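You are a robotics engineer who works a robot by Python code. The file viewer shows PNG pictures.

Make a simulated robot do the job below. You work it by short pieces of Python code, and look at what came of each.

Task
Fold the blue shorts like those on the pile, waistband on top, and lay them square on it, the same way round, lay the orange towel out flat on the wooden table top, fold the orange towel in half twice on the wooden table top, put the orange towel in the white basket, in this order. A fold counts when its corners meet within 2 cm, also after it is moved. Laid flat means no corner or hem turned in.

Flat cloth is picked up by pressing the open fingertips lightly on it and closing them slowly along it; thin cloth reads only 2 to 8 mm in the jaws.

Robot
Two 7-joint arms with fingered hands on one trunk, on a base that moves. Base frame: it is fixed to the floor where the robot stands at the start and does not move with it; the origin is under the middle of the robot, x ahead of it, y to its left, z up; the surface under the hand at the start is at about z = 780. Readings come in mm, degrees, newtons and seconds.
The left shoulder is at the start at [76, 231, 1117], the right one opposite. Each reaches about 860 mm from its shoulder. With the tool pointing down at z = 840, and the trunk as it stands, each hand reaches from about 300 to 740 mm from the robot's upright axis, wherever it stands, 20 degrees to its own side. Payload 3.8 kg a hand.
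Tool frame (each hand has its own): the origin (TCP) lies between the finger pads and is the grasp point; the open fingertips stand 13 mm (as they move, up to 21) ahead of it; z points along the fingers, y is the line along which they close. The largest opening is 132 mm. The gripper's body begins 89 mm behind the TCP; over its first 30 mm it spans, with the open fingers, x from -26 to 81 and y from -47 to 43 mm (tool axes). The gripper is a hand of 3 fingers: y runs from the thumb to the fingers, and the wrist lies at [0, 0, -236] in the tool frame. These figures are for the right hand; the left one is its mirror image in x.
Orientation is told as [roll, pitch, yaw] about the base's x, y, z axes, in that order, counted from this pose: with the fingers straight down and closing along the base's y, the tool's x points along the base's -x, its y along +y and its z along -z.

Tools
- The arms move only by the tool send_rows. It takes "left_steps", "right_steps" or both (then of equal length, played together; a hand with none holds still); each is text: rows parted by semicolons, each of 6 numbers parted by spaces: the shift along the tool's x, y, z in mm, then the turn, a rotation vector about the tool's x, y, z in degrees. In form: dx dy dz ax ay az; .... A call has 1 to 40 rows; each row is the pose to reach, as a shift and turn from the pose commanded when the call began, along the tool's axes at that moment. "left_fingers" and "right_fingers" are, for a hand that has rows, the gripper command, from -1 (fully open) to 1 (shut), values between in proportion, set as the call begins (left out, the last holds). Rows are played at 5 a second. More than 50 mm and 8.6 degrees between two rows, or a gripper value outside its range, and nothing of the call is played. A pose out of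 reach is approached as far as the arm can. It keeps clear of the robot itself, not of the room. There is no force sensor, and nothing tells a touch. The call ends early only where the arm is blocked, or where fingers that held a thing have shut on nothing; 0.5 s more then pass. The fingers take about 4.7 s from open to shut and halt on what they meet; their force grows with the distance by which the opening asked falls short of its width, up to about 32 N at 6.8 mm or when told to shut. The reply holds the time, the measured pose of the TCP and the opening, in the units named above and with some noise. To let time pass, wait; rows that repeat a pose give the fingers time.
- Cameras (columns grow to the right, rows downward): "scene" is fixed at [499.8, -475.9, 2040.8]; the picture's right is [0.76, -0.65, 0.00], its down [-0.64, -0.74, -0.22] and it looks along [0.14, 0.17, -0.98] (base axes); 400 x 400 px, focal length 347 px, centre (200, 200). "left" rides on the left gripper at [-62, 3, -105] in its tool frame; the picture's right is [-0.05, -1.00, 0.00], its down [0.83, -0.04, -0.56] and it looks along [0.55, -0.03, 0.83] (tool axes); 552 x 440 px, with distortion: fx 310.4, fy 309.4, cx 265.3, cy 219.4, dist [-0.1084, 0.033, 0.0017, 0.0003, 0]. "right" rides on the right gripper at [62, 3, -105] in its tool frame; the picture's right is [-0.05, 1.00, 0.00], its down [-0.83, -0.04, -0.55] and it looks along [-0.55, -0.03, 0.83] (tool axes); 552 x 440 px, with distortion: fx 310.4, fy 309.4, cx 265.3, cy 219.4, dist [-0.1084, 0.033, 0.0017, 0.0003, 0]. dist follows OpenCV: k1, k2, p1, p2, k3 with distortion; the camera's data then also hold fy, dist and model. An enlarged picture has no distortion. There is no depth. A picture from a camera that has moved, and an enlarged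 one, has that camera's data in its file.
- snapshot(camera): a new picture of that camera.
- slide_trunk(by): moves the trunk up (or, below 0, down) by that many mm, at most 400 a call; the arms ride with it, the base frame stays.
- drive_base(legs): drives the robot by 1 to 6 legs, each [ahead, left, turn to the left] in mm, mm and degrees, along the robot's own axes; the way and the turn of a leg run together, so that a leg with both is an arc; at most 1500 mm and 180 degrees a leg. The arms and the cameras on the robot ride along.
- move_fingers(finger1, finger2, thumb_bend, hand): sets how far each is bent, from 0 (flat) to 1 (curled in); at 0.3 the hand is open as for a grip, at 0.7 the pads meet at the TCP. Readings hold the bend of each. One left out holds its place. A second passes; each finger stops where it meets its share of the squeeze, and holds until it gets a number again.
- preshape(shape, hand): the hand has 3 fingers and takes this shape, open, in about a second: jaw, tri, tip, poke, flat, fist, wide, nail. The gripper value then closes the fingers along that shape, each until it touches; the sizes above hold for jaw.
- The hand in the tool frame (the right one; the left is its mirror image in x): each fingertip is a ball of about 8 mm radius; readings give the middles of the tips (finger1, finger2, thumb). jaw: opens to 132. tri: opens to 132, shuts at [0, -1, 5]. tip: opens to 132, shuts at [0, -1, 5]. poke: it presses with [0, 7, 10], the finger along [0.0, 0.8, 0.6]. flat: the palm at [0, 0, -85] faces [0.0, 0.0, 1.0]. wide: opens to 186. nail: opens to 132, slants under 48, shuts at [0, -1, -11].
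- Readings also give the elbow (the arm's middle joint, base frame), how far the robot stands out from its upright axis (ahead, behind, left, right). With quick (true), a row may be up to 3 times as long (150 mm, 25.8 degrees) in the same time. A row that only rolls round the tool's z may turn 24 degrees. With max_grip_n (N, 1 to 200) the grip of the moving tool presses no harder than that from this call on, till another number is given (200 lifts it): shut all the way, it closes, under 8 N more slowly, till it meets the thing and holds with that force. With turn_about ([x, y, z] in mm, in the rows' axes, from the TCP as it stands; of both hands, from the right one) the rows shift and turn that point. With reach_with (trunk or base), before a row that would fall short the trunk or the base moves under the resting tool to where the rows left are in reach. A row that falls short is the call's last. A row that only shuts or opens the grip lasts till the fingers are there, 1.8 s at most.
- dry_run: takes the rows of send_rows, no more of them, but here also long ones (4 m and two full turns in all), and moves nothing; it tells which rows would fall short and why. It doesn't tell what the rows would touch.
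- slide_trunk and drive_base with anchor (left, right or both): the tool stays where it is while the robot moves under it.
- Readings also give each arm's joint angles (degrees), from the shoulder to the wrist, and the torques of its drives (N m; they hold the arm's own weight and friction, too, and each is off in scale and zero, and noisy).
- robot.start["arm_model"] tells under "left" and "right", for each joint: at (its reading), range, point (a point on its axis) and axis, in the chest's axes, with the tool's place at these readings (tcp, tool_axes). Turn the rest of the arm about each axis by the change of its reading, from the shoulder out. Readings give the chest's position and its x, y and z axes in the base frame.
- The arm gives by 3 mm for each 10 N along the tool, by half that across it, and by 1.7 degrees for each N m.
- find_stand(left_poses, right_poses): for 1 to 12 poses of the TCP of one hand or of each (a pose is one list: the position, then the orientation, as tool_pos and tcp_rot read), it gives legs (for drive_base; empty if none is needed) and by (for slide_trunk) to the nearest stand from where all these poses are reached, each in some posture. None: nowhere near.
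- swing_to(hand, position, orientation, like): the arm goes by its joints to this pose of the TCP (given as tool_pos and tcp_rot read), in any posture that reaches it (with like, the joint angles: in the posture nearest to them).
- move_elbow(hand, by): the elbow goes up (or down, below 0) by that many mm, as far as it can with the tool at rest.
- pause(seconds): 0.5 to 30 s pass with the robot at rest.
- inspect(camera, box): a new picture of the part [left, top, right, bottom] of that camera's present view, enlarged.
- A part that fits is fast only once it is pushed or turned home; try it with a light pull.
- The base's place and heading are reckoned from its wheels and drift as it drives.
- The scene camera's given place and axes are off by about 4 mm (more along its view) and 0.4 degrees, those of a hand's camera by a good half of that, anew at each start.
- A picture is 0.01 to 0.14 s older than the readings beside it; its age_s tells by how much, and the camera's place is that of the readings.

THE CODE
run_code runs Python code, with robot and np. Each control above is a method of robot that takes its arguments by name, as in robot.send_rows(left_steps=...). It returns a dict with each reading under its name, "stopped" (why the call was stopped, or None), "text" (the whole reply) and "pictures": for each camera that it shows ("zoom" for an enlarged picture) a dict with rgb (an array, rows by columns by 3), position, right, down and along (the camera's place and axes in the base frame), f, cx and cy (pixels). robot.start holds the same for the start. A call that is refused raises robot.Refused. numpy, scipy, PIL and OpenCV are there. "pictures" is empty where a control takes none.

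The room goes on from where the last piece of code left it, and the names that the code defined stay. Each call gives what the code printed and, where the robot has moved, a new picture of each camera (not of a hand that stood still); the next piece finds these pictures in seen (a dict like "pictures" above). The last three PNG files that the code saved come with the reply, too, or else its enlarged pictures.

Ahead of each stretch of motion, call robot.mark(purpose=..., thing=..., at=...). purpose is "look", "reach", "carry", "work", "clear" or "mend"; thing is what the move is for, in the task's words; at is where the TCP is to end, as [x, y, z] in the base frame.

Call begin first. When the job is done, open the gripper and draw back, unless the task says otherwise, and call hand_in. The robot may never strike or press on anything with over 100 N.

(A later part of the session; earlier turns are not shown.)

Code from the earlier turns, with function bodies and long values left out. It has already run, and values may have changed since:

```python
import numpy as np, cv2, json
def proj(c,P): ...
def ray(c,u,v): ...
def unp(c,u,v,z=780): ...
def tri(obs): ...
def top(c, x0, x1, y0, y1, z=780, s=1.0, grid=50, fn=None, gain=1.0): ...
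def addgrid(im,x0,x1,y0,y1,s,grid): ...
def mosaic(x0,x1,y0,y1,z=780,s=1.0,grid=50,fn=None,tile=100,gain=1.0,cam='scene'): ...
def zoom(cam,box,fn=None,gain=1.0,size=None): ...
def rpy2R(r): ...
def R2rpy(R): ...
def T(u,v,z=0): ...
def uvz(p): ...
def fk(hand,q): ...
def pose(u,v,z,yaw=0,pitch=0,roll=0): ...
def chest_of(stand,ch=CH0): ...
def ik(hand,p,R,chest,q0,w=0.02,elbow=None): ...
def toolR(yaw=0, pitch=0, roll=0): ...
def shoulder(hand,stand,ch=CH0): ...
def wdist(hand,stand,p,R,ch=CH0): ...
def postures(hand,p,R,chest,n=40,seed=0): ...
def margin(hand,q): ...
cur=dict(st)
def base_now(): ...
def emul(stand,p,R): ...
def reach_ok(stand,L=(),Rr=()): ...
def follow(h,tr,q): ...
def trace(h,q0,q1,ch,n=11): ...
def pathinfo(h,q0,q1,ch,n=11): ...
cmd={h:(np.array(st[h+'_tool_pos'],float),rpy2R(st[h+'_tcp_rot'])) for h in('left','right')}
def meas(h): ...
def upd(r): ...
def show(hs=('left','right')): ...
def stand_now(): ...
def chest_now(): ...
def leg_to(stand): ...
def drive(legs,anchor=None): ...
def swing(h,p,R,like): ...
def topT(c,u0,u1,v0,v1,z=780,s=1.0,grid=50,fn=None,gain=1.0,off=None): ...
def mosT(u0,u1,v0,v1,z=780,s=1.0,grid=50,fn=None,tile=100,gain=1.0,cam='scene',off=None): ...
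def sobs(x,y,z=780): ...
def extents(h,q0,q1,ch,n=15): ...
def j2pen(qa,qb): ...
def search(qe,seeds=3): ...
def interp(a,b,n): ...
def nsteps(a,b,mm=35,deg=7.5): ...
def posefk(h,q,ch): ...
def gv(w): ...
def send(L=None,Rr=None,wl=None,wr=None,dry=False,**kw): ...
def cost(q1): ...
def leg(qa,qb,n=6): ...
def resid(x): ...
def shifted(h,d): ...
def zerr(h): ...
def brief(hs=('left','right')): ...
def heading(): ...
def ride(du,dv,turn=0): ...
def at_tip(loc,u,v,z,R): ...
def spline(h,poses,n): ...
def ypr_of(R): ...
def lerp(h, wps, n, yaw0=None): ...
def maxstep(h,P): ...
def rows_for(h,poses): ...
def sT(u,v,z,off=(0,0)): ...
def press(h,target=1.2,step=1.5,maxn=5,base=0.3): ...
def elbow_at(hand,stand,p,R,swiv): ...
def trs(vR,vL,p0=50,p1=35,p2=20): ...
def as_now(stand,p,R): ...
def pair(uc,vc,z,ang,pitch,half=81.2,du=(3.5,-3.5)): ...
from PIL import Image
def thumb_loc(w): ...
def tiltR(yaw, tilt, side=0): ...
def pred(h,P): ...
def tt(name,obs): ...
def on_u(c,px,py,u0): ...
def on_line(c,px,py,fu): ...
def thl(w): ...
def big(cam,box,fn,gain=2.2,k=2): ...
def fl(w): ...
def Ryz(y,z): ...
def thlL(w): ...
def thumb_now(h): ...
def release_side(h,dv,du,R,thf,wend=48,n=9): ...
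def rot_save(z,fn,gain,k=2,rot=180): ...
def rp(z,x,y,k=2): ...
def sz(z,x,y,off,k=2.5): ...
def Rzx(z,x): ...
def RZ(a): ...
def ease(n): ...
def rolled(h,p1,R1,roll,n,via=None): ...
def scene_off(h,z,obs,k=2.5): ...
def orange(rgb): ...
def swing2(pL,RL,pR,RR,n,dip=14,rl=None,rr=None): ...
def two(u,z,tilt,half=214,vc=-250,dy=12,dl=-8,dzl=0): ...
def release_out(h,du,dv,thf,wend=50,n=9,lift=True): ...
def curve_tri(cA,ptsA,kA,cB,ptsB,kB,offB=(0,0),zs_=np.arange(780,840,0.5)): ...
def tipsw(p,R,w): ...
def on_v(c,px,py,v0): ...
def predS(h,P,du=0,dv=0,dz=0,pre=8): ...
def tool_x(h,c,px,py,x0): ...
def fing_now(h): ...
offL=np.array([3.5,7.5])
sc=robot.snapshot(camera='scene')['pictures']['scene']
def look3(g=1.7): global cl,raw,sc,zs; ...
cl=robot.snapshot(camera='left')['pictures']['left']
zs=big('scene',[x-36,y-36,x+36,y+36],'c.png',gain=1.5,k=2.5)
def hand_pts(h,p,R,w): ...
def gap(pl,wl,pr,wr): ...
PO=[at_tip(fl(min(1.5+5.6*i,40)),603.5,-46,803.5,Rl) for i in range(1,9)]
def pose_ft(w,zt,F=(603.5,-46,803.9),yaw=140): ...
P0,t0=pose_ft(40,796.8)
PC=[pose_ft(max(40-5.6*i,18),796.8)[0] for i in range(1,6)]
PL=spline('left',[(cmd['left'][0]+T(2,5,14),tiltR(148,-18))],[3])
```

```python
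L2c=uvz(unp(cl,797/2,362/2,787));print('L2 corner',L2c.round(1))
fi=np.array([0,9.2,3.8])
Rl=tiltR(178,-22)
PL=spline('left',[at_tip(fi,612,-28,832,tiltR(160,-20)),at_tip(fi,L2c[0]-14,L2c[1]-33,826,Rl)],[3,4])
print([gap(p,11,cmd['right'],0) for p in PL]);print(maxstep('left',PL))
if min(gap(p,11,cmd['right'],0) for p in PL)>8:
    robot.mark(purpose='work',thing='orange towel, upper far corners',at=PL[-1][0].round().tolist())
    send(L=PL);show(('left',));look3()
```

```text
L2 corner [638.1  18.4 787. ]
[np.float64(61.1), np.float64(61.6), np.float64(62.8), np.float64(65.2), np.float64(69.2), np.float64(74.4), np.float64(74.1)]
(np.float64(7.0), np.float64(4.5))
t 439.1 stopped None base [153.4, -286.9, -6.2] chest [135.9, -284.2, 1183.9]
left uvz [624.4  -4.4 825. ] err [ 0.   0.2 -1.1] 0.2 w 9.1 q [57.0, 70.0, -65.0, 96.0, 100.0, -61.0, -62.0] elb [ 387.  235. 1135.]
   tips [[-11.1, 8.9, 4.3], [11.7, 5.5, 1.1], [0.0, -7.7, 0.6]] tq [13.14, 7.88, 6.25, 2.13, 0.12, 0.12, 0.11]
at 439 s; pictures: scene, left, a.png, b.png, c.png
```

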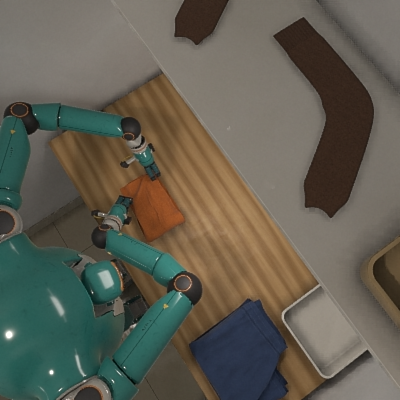

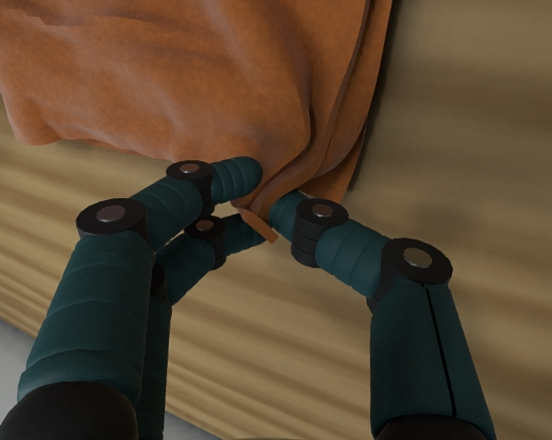

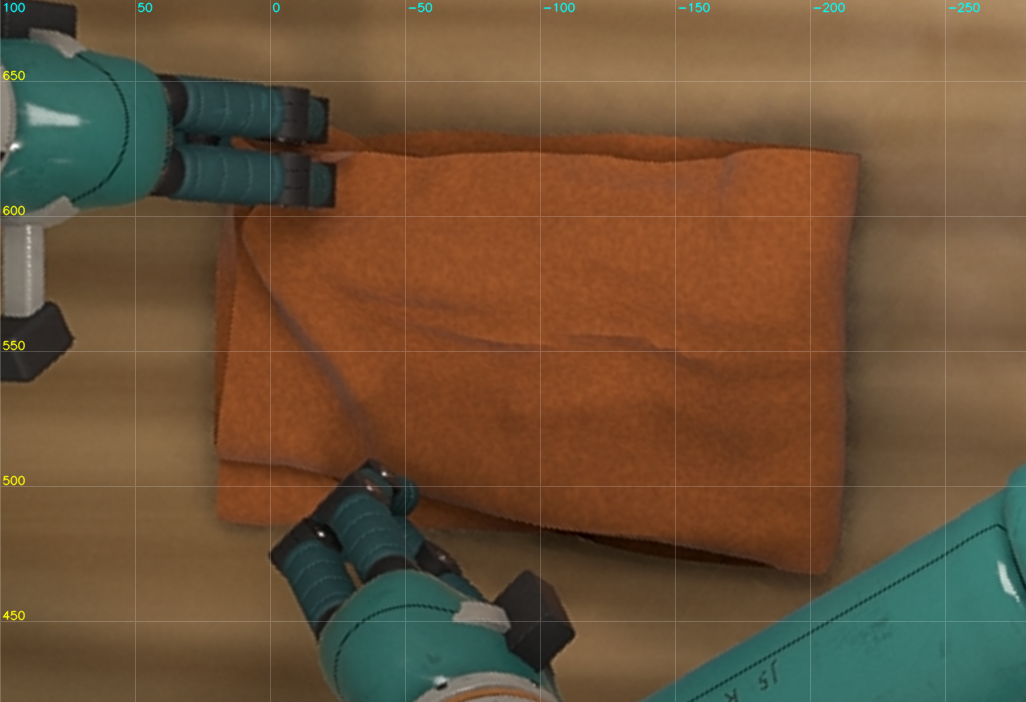

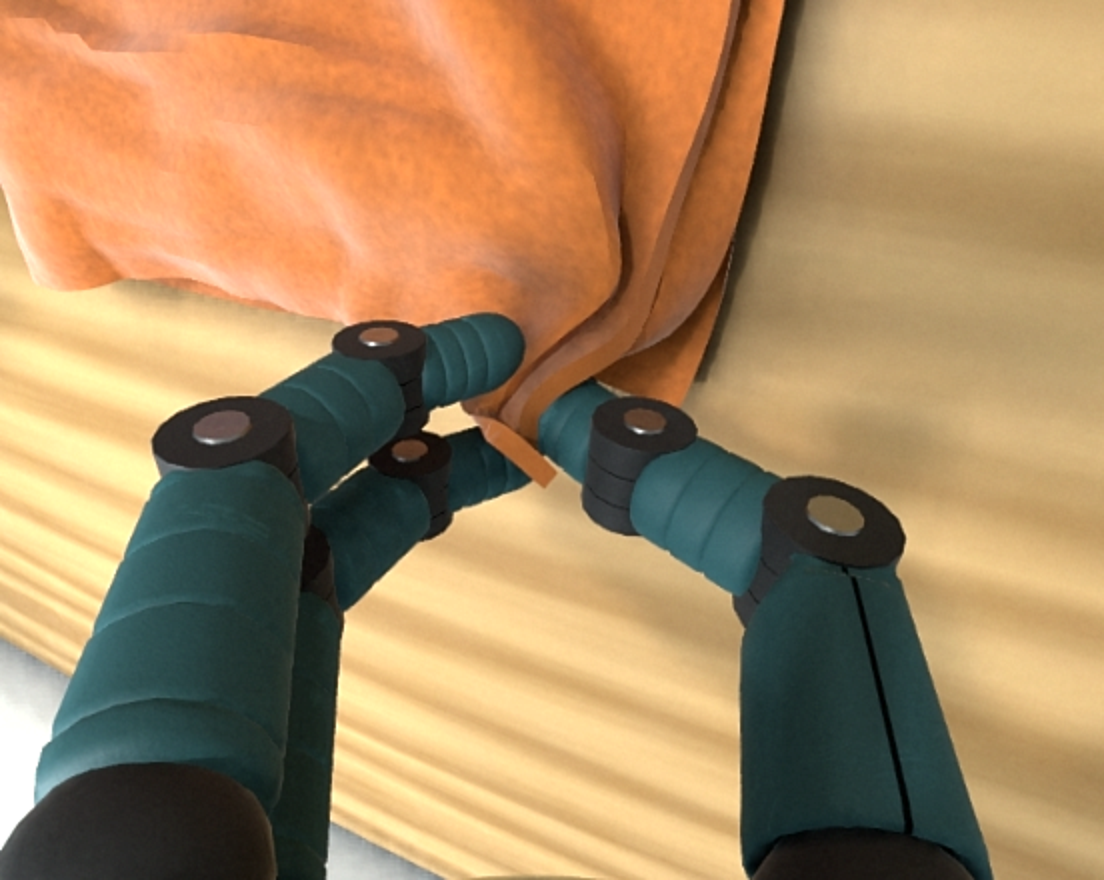

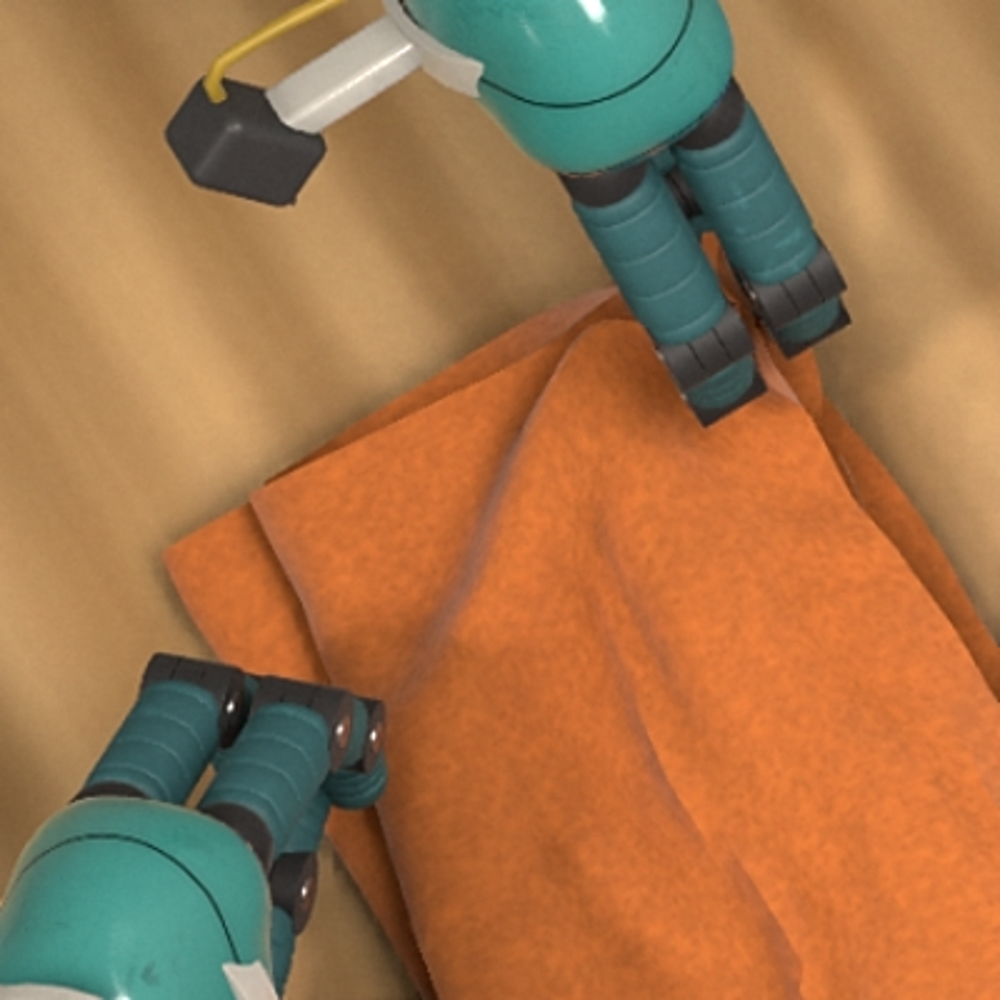

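```python
zl=big('left',[200,120,400,280],'d.png',gain=2.0,k=2)
for p in [(605,385),(690,402),(698,385),(715,320)]: print('L2',uvz(unp(cl,p[0]/2,p[1]/2,787)).round(1))
print(thumb_now('left'),fing_now('left'))
x,y=proj(sc,T(615,0,810));z6=big('scene',[x-14,y-14,x+14,y+14],'e.png',gain=1.7,k=2.5)
```

```text
L2 [6.362e+02 4.000e-01 7.870e+02]
L2 [636.1  21.9 787. ]
L2 [631.2  23.  787. ]
L2 [614.4  24.2 787. ]
[624.64873733   2.24086724 822.63613691] [624.43896213 -12.36242092 826.27068905]
at 439 s; pictures: d.png, e.png
```

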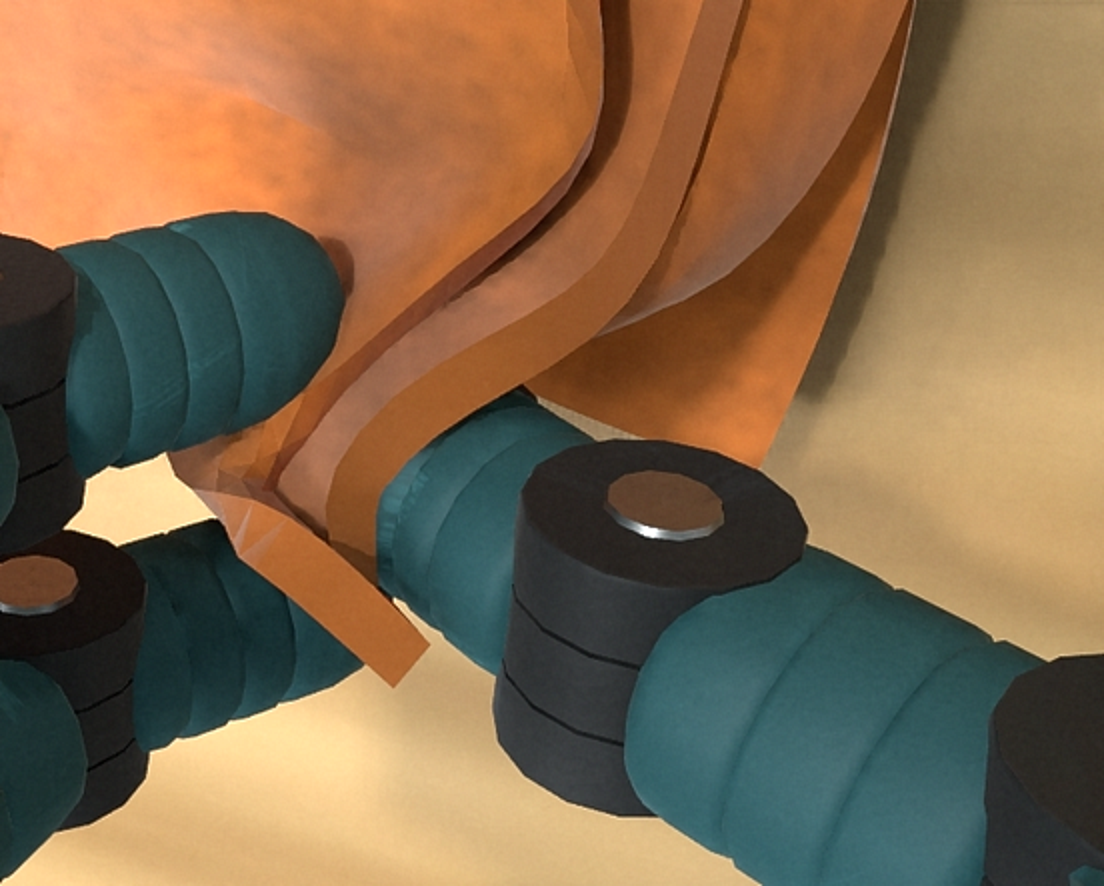

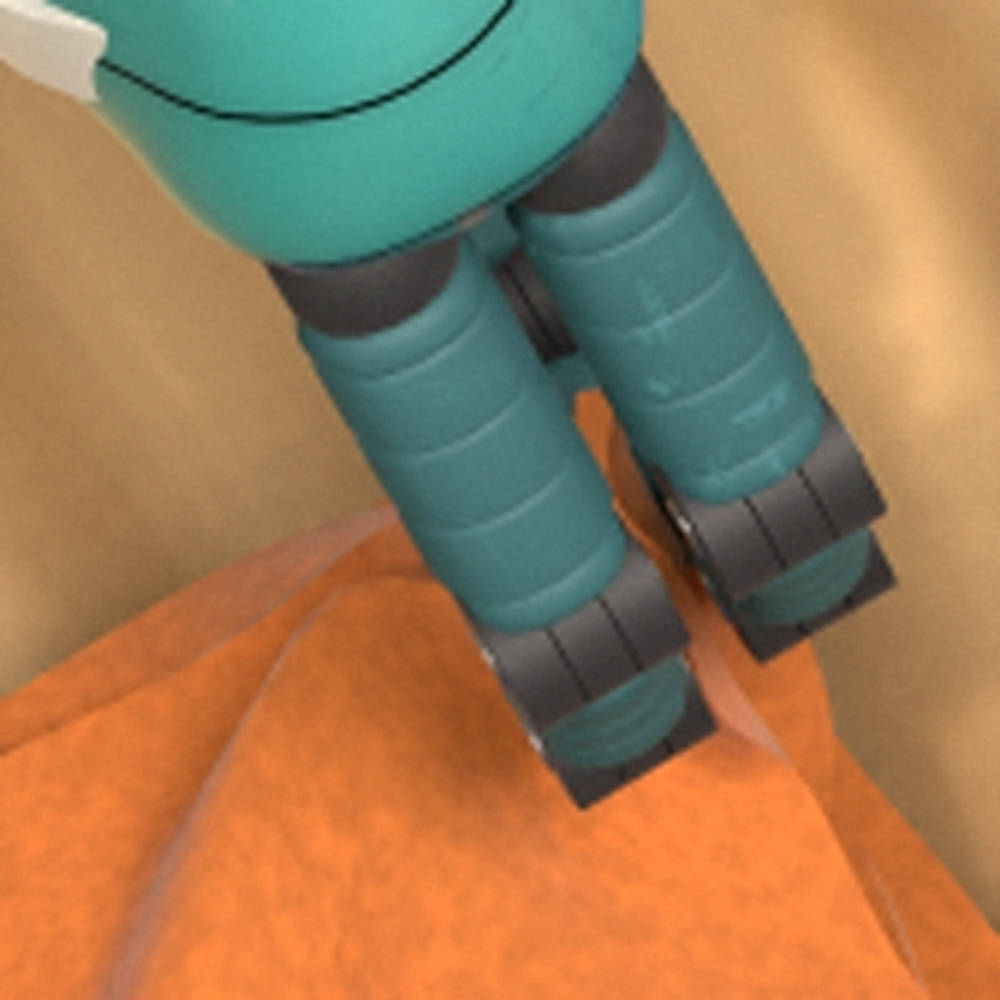

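```python
Rl=tiltR(180,2)
fi=np.array([0,7.5,3.0])
PL=spline('left',[at_tip(fi,624,-12,806,Rl)],[4])
PO=[at_tip(np.array([0,min(9+5.6*i,46)/2+6+min(i,4)*0.5,3.0+min(i,4)*0.7]),624,-12,805.5,tiltR(180,2+min(i,5)*1.4)) for i in range(1,9)]
print([gap(p,w,cmd['right'],0) for p,w in [(PL[-1],9),(PO[-1],46)]]);print(tipsw(*PO[-1],46))
robot.mark(purpose='work',thing='orange towel, upper far corners',at=PO[-1][0].round().tolist())
send(L=PL);print(zerr('left'))
send(L=PO,wl=46);show(('left',));look3();zl=big('left',[190,90,410,270],'d.png',gain=2.0,k=2)
```

```text
[np.float64(38.6), np.float64(46.1)]
(array([624.4       ,  49.79217609, 816.80561692]), array([624.        , -11.66259029, 806.56590557]))
-0.6599187063260388
t 442.5 stopped None base [153.4, -286.9, -6.2] chest [136.4, -284.3, 1183.1]
left uvz [624.2  17.8 815.2] err [ 0.2  0.1 -0.9] 0.2 w 45.1 q [70.0, 62.0, -79.0, 101.0, 75.0, -79.0, -34.0] elb [ 439.  194. 1148.]
   tips [[-11.9, 29.5, 5.6], [12.2, 29.9, 5.5], [-0.1, -31.8, 5.7]] tq [13.42, 5.93, 6.03, 1.66, -0.15, -0.22, 0.05]
at 442 s; pictures: scene, left, b.png, c.png, d.png
```

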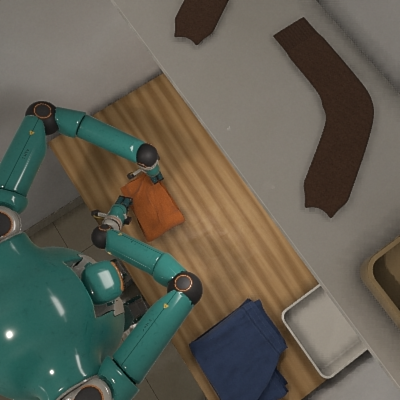

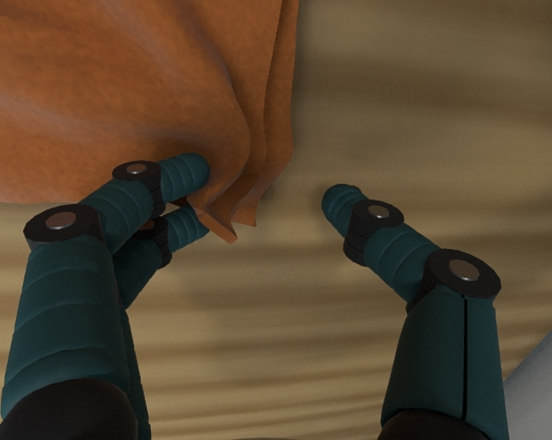

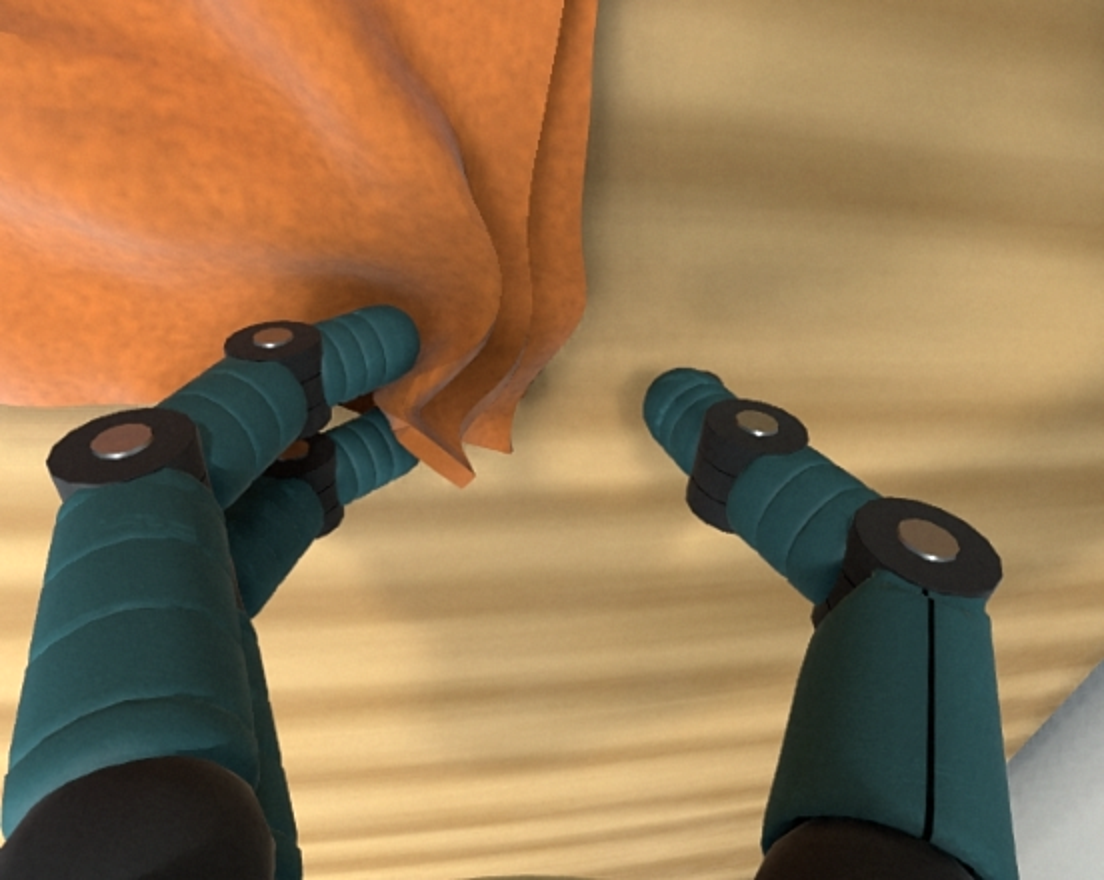

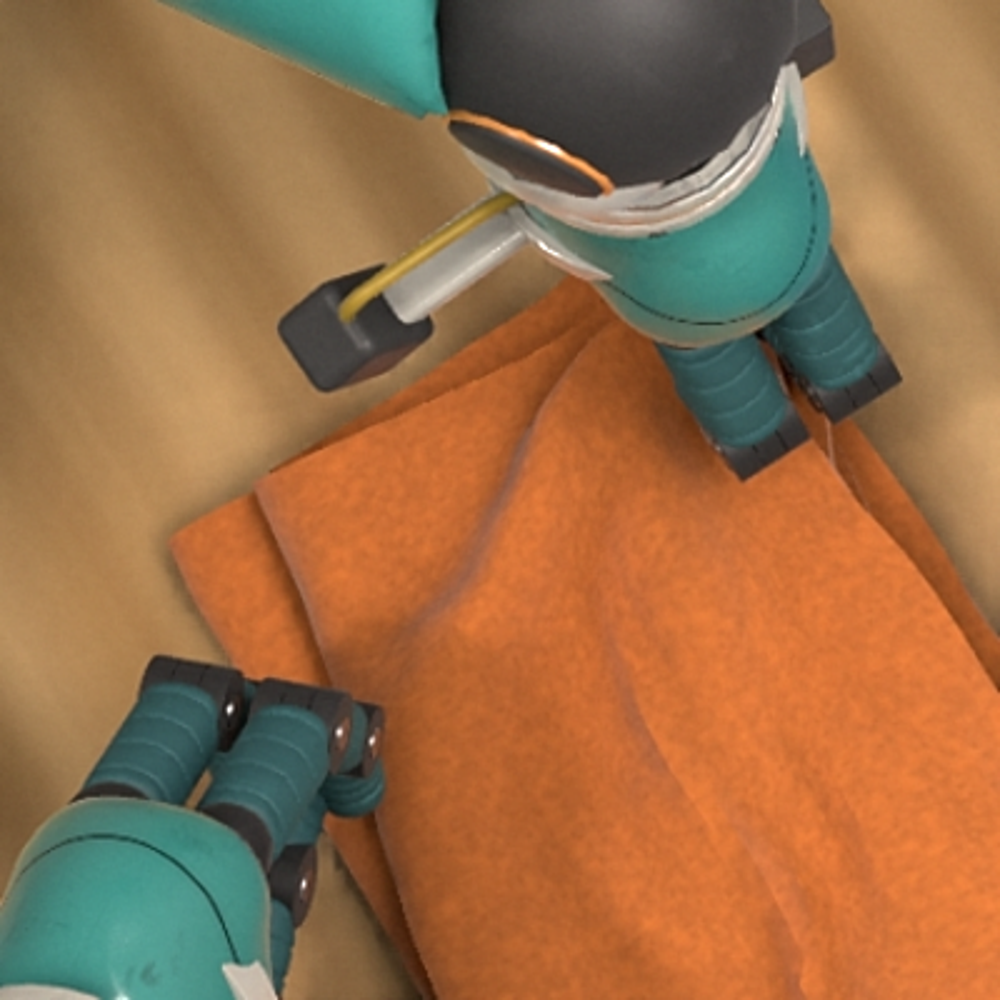

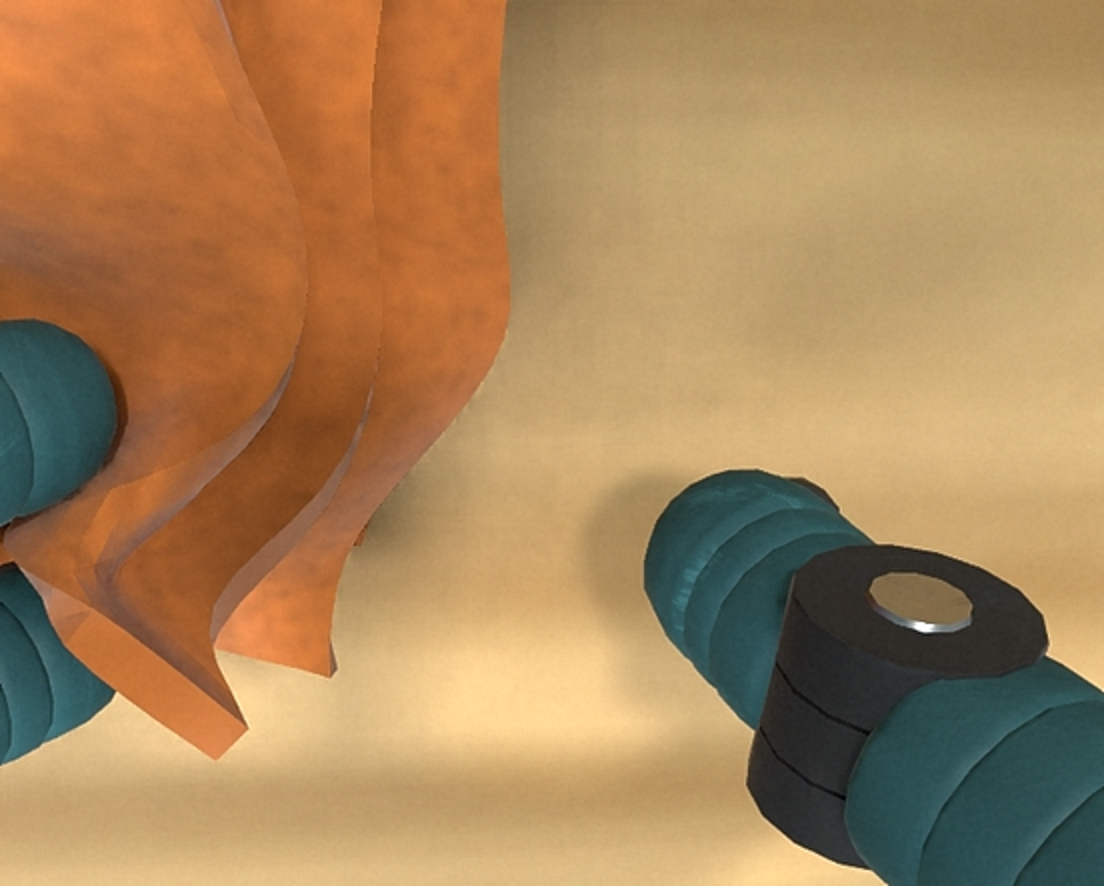

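```python
p0,R0=cmd['left']
PL=spline('left',[(p0+T(0,3,22),R0),(T(628,50,852),tiltR(180,-25))],[3,5])
print([gap(p,45,cmd['right'],0) for p in PL],maxstep('left',PL))
robot.mark(purpose='clear',thing='orange towel',at=PL[-1][0].round().tolist())
send(L=PL);show(('left',));look3()
```

```text
[np.float64(50.8), np.float64(55.7), np.float64(59.9), np.float64(81.4), np.float64(99.8), np.float64(87.7), np.float64(91.0), np.float64(110.6)] (np.float64(8.8), np.float64(34.7))
Traceback (most recent call last):
  File "code277", line 5, in <module>
    send(L=PL);show(('left',));look3()
    ~~~~^^^^^^
  File "code28", line 13, in send
    r=upd(robot.send_rows(**a,**kw))
          ~~~~~~~~~~~~~~~^^^^^^^^^^
Refused: row 4 steps farther than a row can; nothing moved
at 442 s; pictures: scene
```

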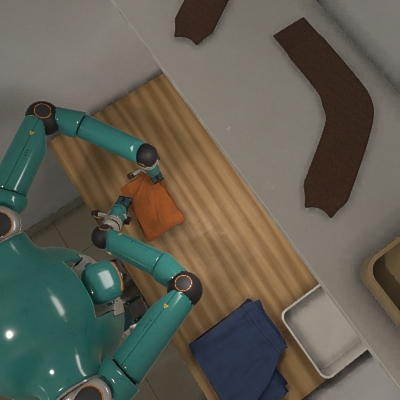

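```python
R0=np.diag([-1.,1.,-1.])
pa,Ra=cmd['left']
print(np.abs(Ra-tiltR(180,9)).max())
PL=spline('left',[(pa+T(0,3,22),Ra),(T(628,50,852),tiltR(180,-25))],[3,5])
print([gap(p,45,cmd['right'],0) for p in PL],maxstep('left',PL))
robot.mark(purpose='clear',thing='orange towel',at=PL[-1][0].round().tolist())
send(L=PL);show(('left',));look3()
```

```text
0.0
[np.float64(50.8), np.float64(55.7), np.float64(59.9), np.float64(72.9), np.float64(83.7), np.float64(87.7), np.float64(93.5), np.float64(100.9)] (np.float64(8.8), np.float64(6.8))
t 444.6 stopped None base [153.4, -286.9, -6.2] chest [136.4, -284.2, 1183.1]
left uvz [627.7  50.3 851.2] err [-0.3  0.3 -0.8] 0.3 w 44.9 q [55.0, 77.0, -63.0, 92.0, 110.0, -63.0, -72.0] elb [ 363.  255. 1155.]
   tips [[-12.2, 30.9, 5.1], [12.2, 31.5, 5.8], [-0.1, -31.8, 5.7]] tq [12.2, 8.46, 6.15, 1.82, 0.27, -0.01, 0.06]
at 445 s; pictures: scene, left, a.png, b.png, c.png
```

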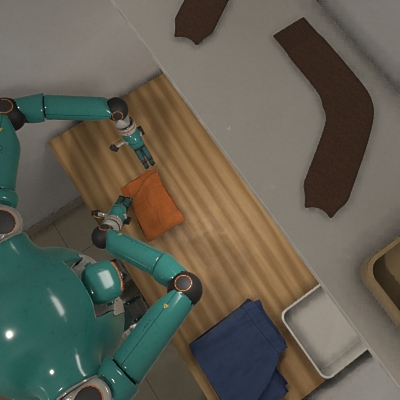

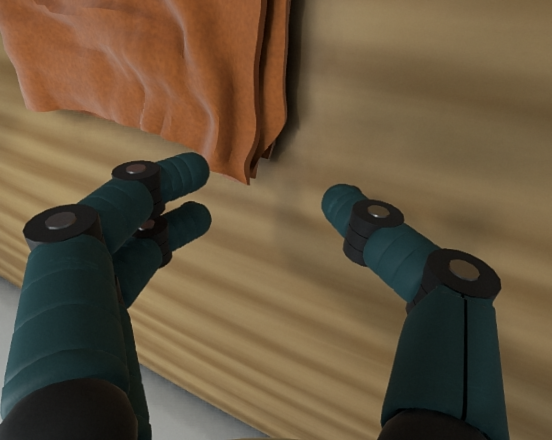

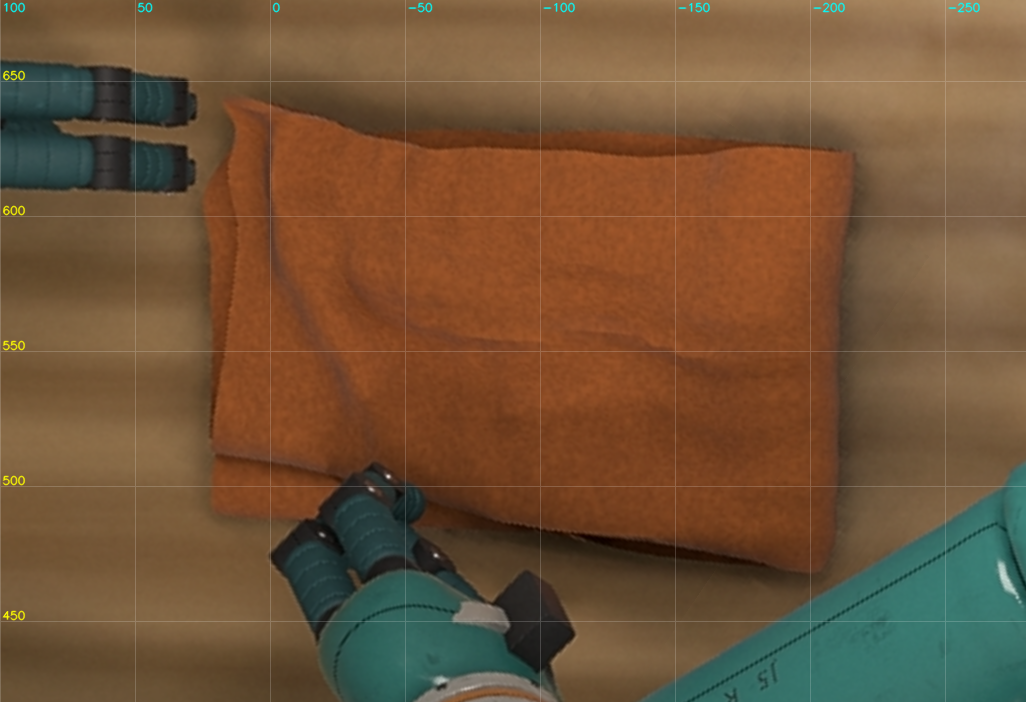

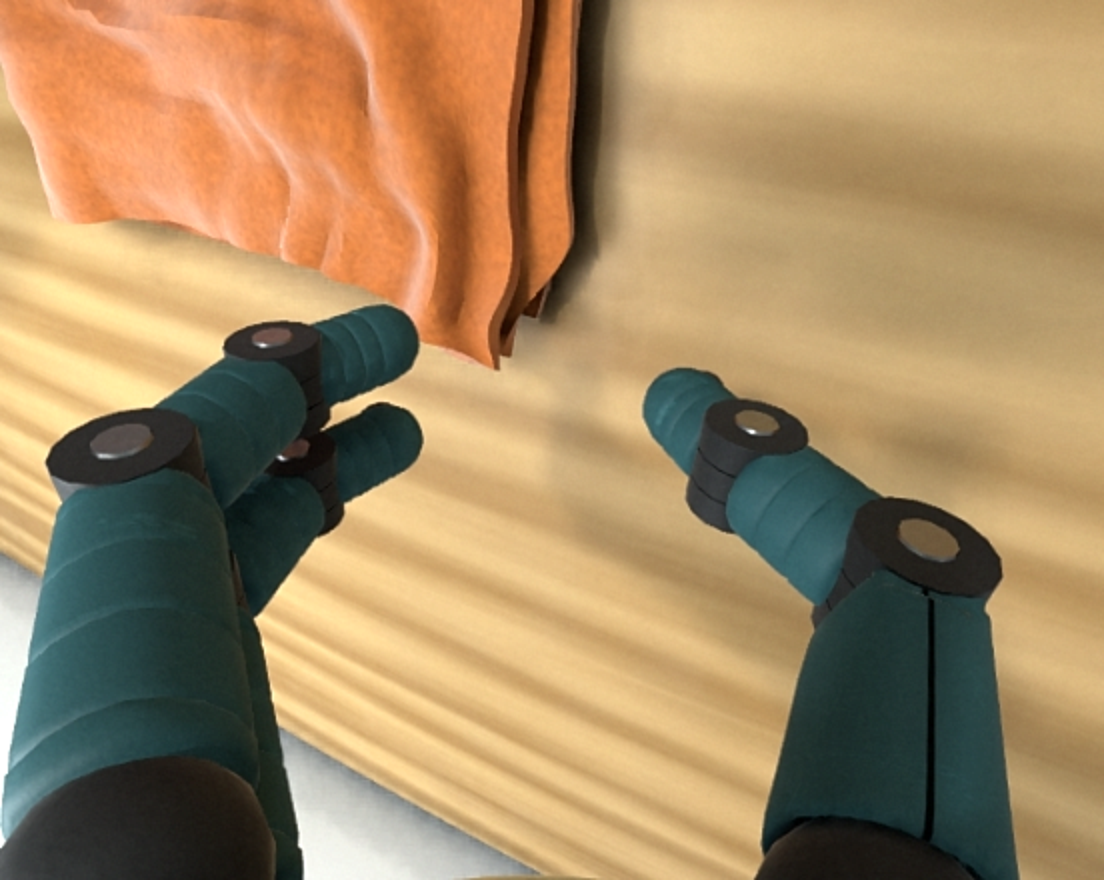

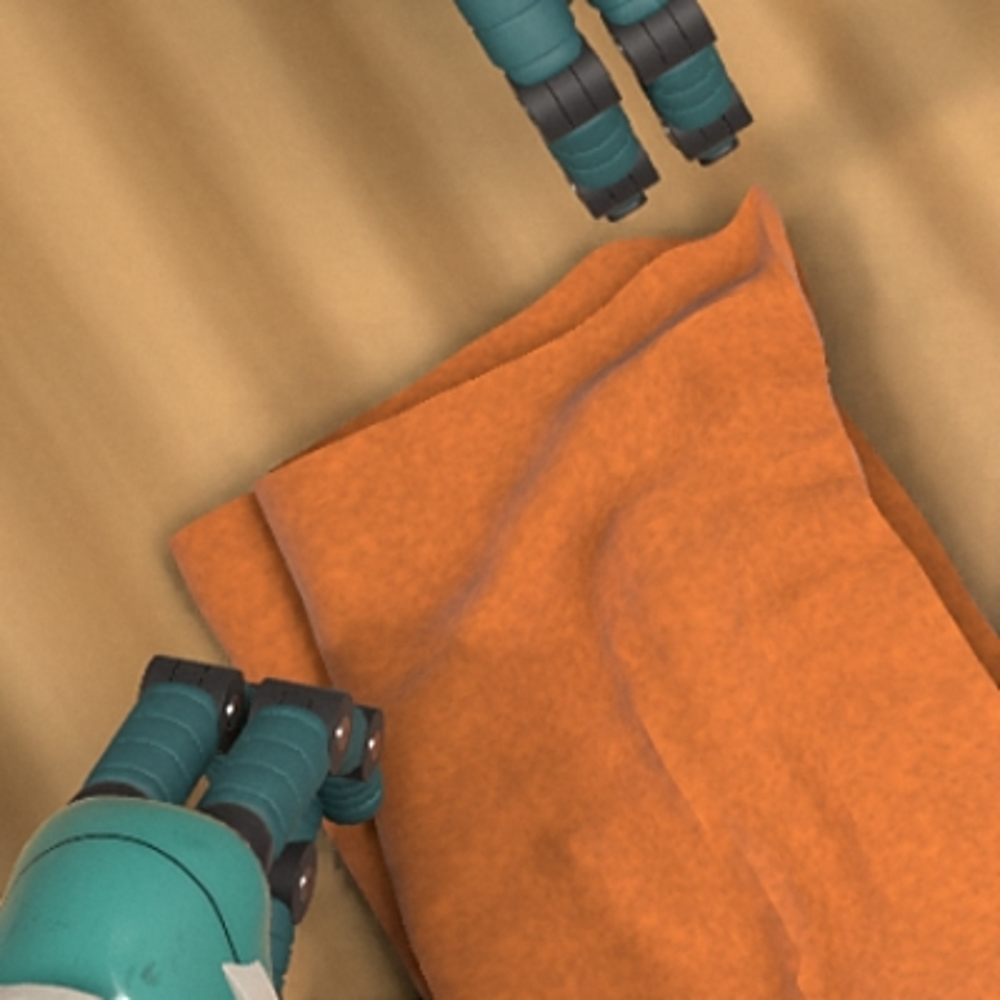

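```python
zl=big('left',[205,90,325,210],'d.png',gain=2.4,k=2)
zr=robot.snapshot(camera='right')['pictures']['right']
Image.fromarray(np.clip(zr['rgb']*1.3,0,255).astype(np.uint8)).resize((1104,880),Image.BICUBIC).save('e.png')
tt('L4',[(cl,494/2,370/2),sz(zs,755,186,offL)])
```

```text
L4 [645.5  19.8 809.3] [0.3 0.3]
at 445 s; pictures: d.png, e.png
```

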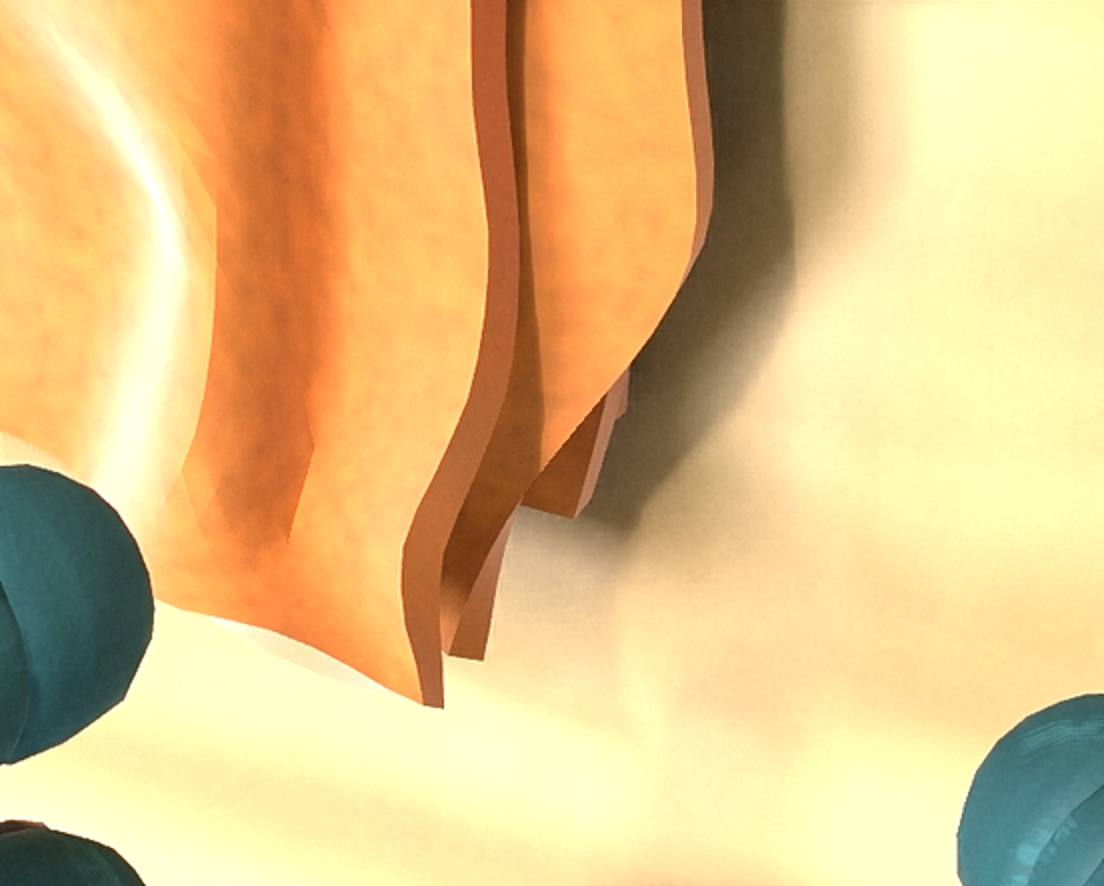

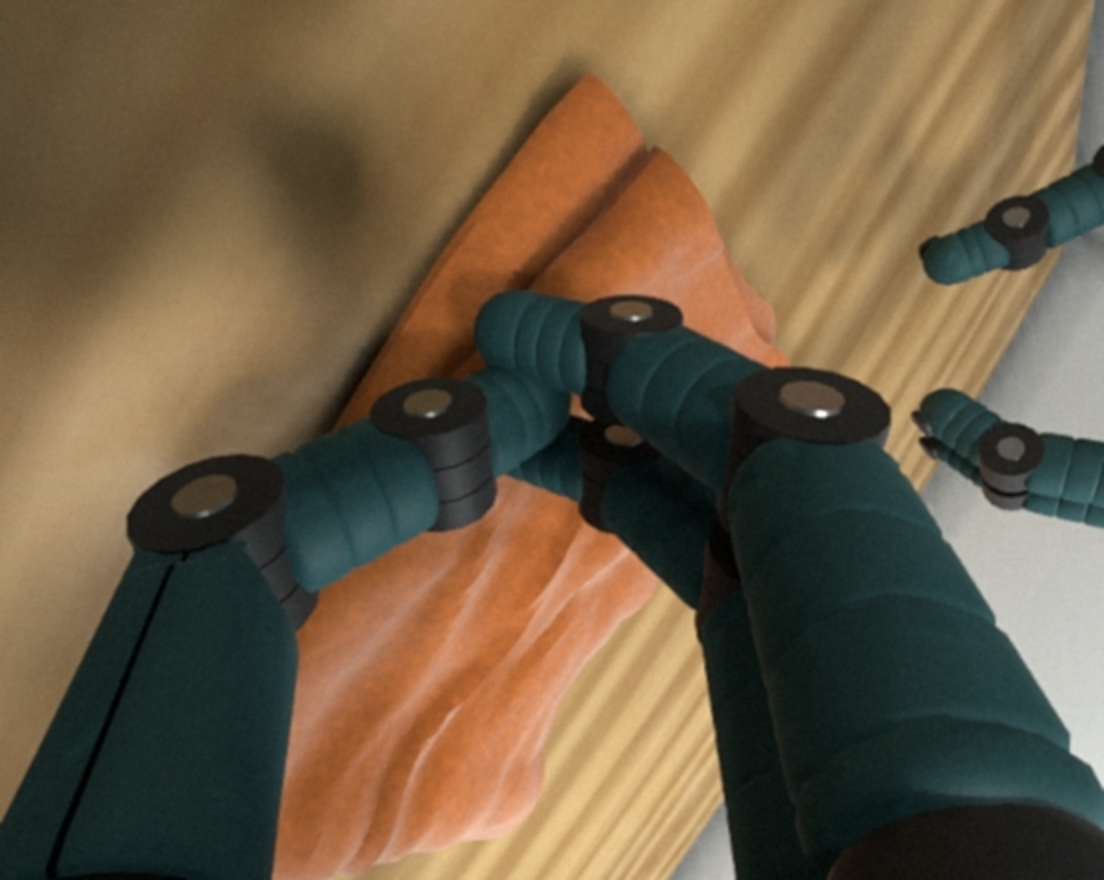

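```python
offR=(2.5,6.0)
tt('upper near',[(zr,655/2,148/2),sz(zs,255,486,offR)]);tt('lower near',[(zr,590/2,75/2),sz(zs,170,541,offR)])
def pose_fr(w,zt,F,yaw=-90,side=0):
    best=None
    for t in np.arange(-35,10,0.1):
        P=at_tip(np.array([0,w/2+7.5,5.0]),*F,tiltR(yaw,t,side));z=uvz(P[0]+P[1]@thl(w))[2]
        if best is None or abs(z-zt)<best[0]: best=(abs(z-zt),P,t)
    return best[1],best[2]
Pg,tg=pose_fr(28,798,(547,12,805.5),-92);print(tg,tipsw(*Pg,28))
PR=spline('right',[(T(512,-10,838),tiltR(-75,-20)),(Pg[0]+T(0,0,18),Pg[1]),Pg],[5,3,3])
print(maxstep('right',PR));print([gap(cmd['left'],45,p,28) for p in PR]);pred('right',PR);send(Rr=PR,dry=True);
```

```text
upper near [515.4  26.2 798. ] [0.3 0.3]
lower near [492.7  29.3 788.3] [0.1 0.1]
-10.699999999999655 (array([503.3808426 ,  13.92345836, 797.9627979 ]), array([546.9628893 ,  12.00129593, 805.69652256]))
(np.float64(12.0), np.float64(7.0))
[np.float64(80.3), np.float64(72.3), np.float64(65.0), np.float64(58.3), np.float64(52.0), np.float64(42.5), np.float64(27.8), np.float64(13.7), np.float64(15.8), np.float64(18.6), np.float64(22.1)]
right [496. -41. 834.] [ 86.   1. -92.  98.  37. -72.  88.] 0.0 elb [ 501. -396. 1103.]
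right [500. -33. 836.] [ 86.  -2. -89.  93.  42. -75.  89.] 0.0 elb [ 494. -379. 1103.]
right [504. -25. 838.] [ 87.  -6. -86.  86.  47. -78.  89.] 0.0 elb [ 485. -362. 1102.]
right [508. -18. 838.] [ 87.  -9. -84.  79.  51. -80.  89.] 0.0 elb [ 475. -344. 1102.]
right [512. -10. 838.] [ 87. -13. -81.  70.  54. -83.  89.] 0.0 elb [ 463. -325. 1102.]
right [517.  -1. 836.] [ 88. -17. -78.  62.  57. -83.  88.] 0.0 elb [ 451. -309. 1102.]
right [523.   9. 830.] [ 98. -20. -87.  51.  75. -74.  91.] 0.5 elb [ 441. -284. 1138.]
right [525.  13. 824.] [ 99. -20. -90.  49.  82. -72.  93.] 10.4 elb [ 441. -283. 1144.]
right [525.  13. 819.] [ 98. -20. -90.  49.  81. -72.  93.] 11.6 elb [ 441. -284. 1140.]
right [525.  13. 813.] [ 97. -20. -90.  49.  80. -72.  94.] 13.0 elb [ 441. -285. 1135.]
right [525.  13. 806.] [ 96. -20. -90.  49.  78. -72.  94.] 14.6 elb [ 441. -287. 1130.]
right [525.  13. 806.] [ 96. -20. -90.  49.  78. -72.  94.] 14.6 elb [ 441. -287. 1130.]
right hand would fall short: row 8, 9, 10, 11 (row 8: joint 2 at its end (1 is at the shoulder); short by 4.0 mm and 3.0 degrees; the last pose is in reach with the trunk moved by -50.0 mm; with reach_with the robot looks for a place from which the rows are in reach)
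right fingertips at the last pose, as now bent (base frame): [[525.0, -35.0, 804.0], [522.0, -59.0, 803.0], [522.0, -47.0, 808.0]]
at 445 s; pictures: scene
```

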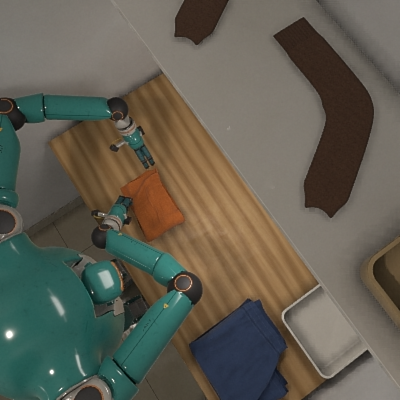

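```python
def pose_tf(w,zf,Tt,yaw=90):
    best=None
    for t in np.arange(-10,35,0.1):
        P=at_tip(thlL(w),*Tt,tiltR(yaw,t));z=uvz(P[0]+P[1]@np.array([0,w/2+7.8,5.4]))[2]
        if best is None or abs(z-zf)<best[0]: best=(abs(z-zf),P,t)
    return best[1],best[2]
Pg,tg=pose_tf(28,797.5,(548,12,805),88);print(tg,tipsw(*Pg,28))
PL=spline('left',[(T(570,35,862),tiltR(135,-8)),(Pg[0]+T(0,0,22),Pg[1]),Pg],[6,6,4])
PR=spline('right',[(T(505,-90,862),tiltR(-55,-30)),(T(545,-190,860),tiltR(-88,-8))],[4,6])
print(maxstep('left',PL),maxstep('right',PR));print([gap(PL[i],35,PR[min(i,len(PR)-1)],0) for i in range(len(PL))]);pred('left',PL);pred('right',PR);send(L=PL,Rr=PR,dry=True);
```

```text
8.299999999999933 (array([547.9790603,  11.4003655, 805.       ]), array([504.25586548,  13.32745693, 798.1102574 ]))
(np.float64(12.7), np.float64(8.3)) (np.float64(21.6), np.float64(6.6))
[np.float64(90.1), np.float64(80.9), np.float64(72.8), np.float64(71.3), np.float64(68.9), np.float64(73.2), np.float64(84.8), np.float64(75.9), np.float64(61.1), np.float64(58.3), np.float64(54.9), np.float64(57.6), np.float64(59.2), np.float64(61.2), np.float64(63.4), np.float64(65.8)]
left [617.  48. 856.] [ 57.  77. -63.  94. 108. -66. -75.] 0.0 elb [ 364.  254. 1161.]
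left [597.  43. 861.] [ 59.  78. -65. 100. 102. -70. -82.] 0.0 elb [ 368.  253. 1168.]
left [579.  38. 862.] [ 62.  77. -66. 106.  95. -74. -87.] 0.0 elb [ 373.  250. 1172.]
left [561.  31. 860.] [ 62.  78. -68. 114.  88. -74. -94.] 0.0 elb [ 372.  251. 1176.]
left [541.  22. 849.] [  61.   79.  -70.  122.   79.  -72. -100.] 0.0 elb [ 365.  255. 1174.]
left [527.  14. 834.] [  59.   79.  -72.  129.   68.  -69. -107.] 0.0 elb [ 359.  258. 1169.]
left [525.  13. 822.] [  57.   79.  -74.  130.   62.  -68. -112.] 0.0 elb [ 356.  259. 1163.]
left [525.  13. 811.] [  56.   78.  -75.  129.   61.  -67. -112.] 0.0 elb [ 358.  257. 1157.]
left [525.  13. 806.] [  56.   78.  -75.  128.   60.  -66. -112.] 0.0 elb [ 358.  257. 1153.]
right [494. -57. 842.] [ 87.   5. -93. 104.  35. -71.  88.] 0.0 elb [ 510. -415. 1111.]
right [497. -67. 852.] [ 88.   6. -91. 105.  38. -74.  88.] 0.0 elb [ 513. -419. 1118.]
right [501. -78. 859.] [ 88.   7. -90. 106.  42. -76.  88.] 0.0 elb [ 515. -423. 1124.]
right [505. -90. 862.] [ 88.   8. -89. 106.  44. -77.  89.] 0.0 elb [ 518. -429. 1127.]
right [ 510. -103.  862.] [ 88.   9. -87. 105.  49. -79.  90.] 0.0 elb [ 519. -435. 1126.]
right [ 515. -118.  862.] [ 87.  10. -85. 105.  53. -81.  92.] 0.0 elb [ 520. -443. 1125.]
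right [ 522. -134.  862.] [ 86.  12. -83. 103.  57. -83.  93.] 0.0 elb [ 522. -452. 1124.]
right [ 529. -152.  861.] [ 86.  14. -81. 102.  61. -84.  95.] 0.0 elb [ 523. -463. 1123.]
right [ 537. -170.  861.] [ 85.  16. -80. 101.  65. -86.  96.] 0.0 elb [ 524. -475. 1122.]
right [ 545. -190.  860.] [ 84.  18. -78.  99.  68. -87.  96.] 0.0 elb [ 525. -489. 1120.]
right [ 545. -190.  860.] [ 84.  18. -78.  99.  68. -87.  96.] 0.0 elb [ 525. -489. 1120.]
every row is in reach
left fingertips at the last pose, as now bent (base frame): [[495.0, -31.0, 796.0], [492.0, -55.0, 795.0], [555.0, -52.0, 805.0]]
right fingertips at the last pose, as now bent (base frame): [[521.0, -239.0, 858.0], [519.0, -263.0, 857.0], [520.0, -251.0, 862.0]]
at 445 s; pictures: scene
```

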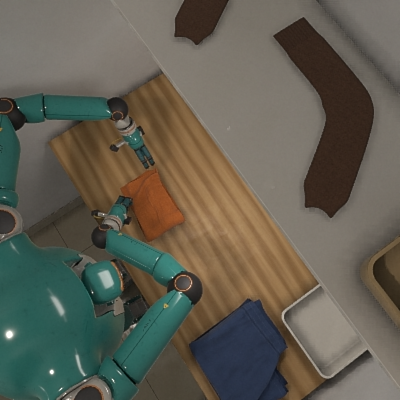

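```python
robot.mark(purpose='reach',thing='orange towel, upper near corner',at=PL[-1][0].round().tolist())
send(L=PL,Rr=PR,wl=28);show(('left',));print(thumb_now('left'),fing_now('left'));look3()
```

```text
t 448.3 stopped None base [153.4, -286.9, -6.2] chest [135.2, -284.1, 1183.8]
left uvz [524.9  12.4 805.2] err [ 0.  -0.2 -0.8] 0.3 w 27.5 q [57.0, 77.0, -77.0, 128.0, 60.0, -66.0, -112.0] elb [ 360.  256. 1156.]
   tips [[-12.1, 21.6, 5.9], [11.4, 22.6, 4.5], [-0.4, -22.7, 3.9]] tq [9.43, 6.03, 5.25, 2.95, -0.2, -0.01, 0.07]
[547.85038029  12.20534674 805.3813747 ] [503.73243381  13.69594891 797.62783336]
at 448 s; pictures: scene, right, left, a.png, b.png, c.png
```

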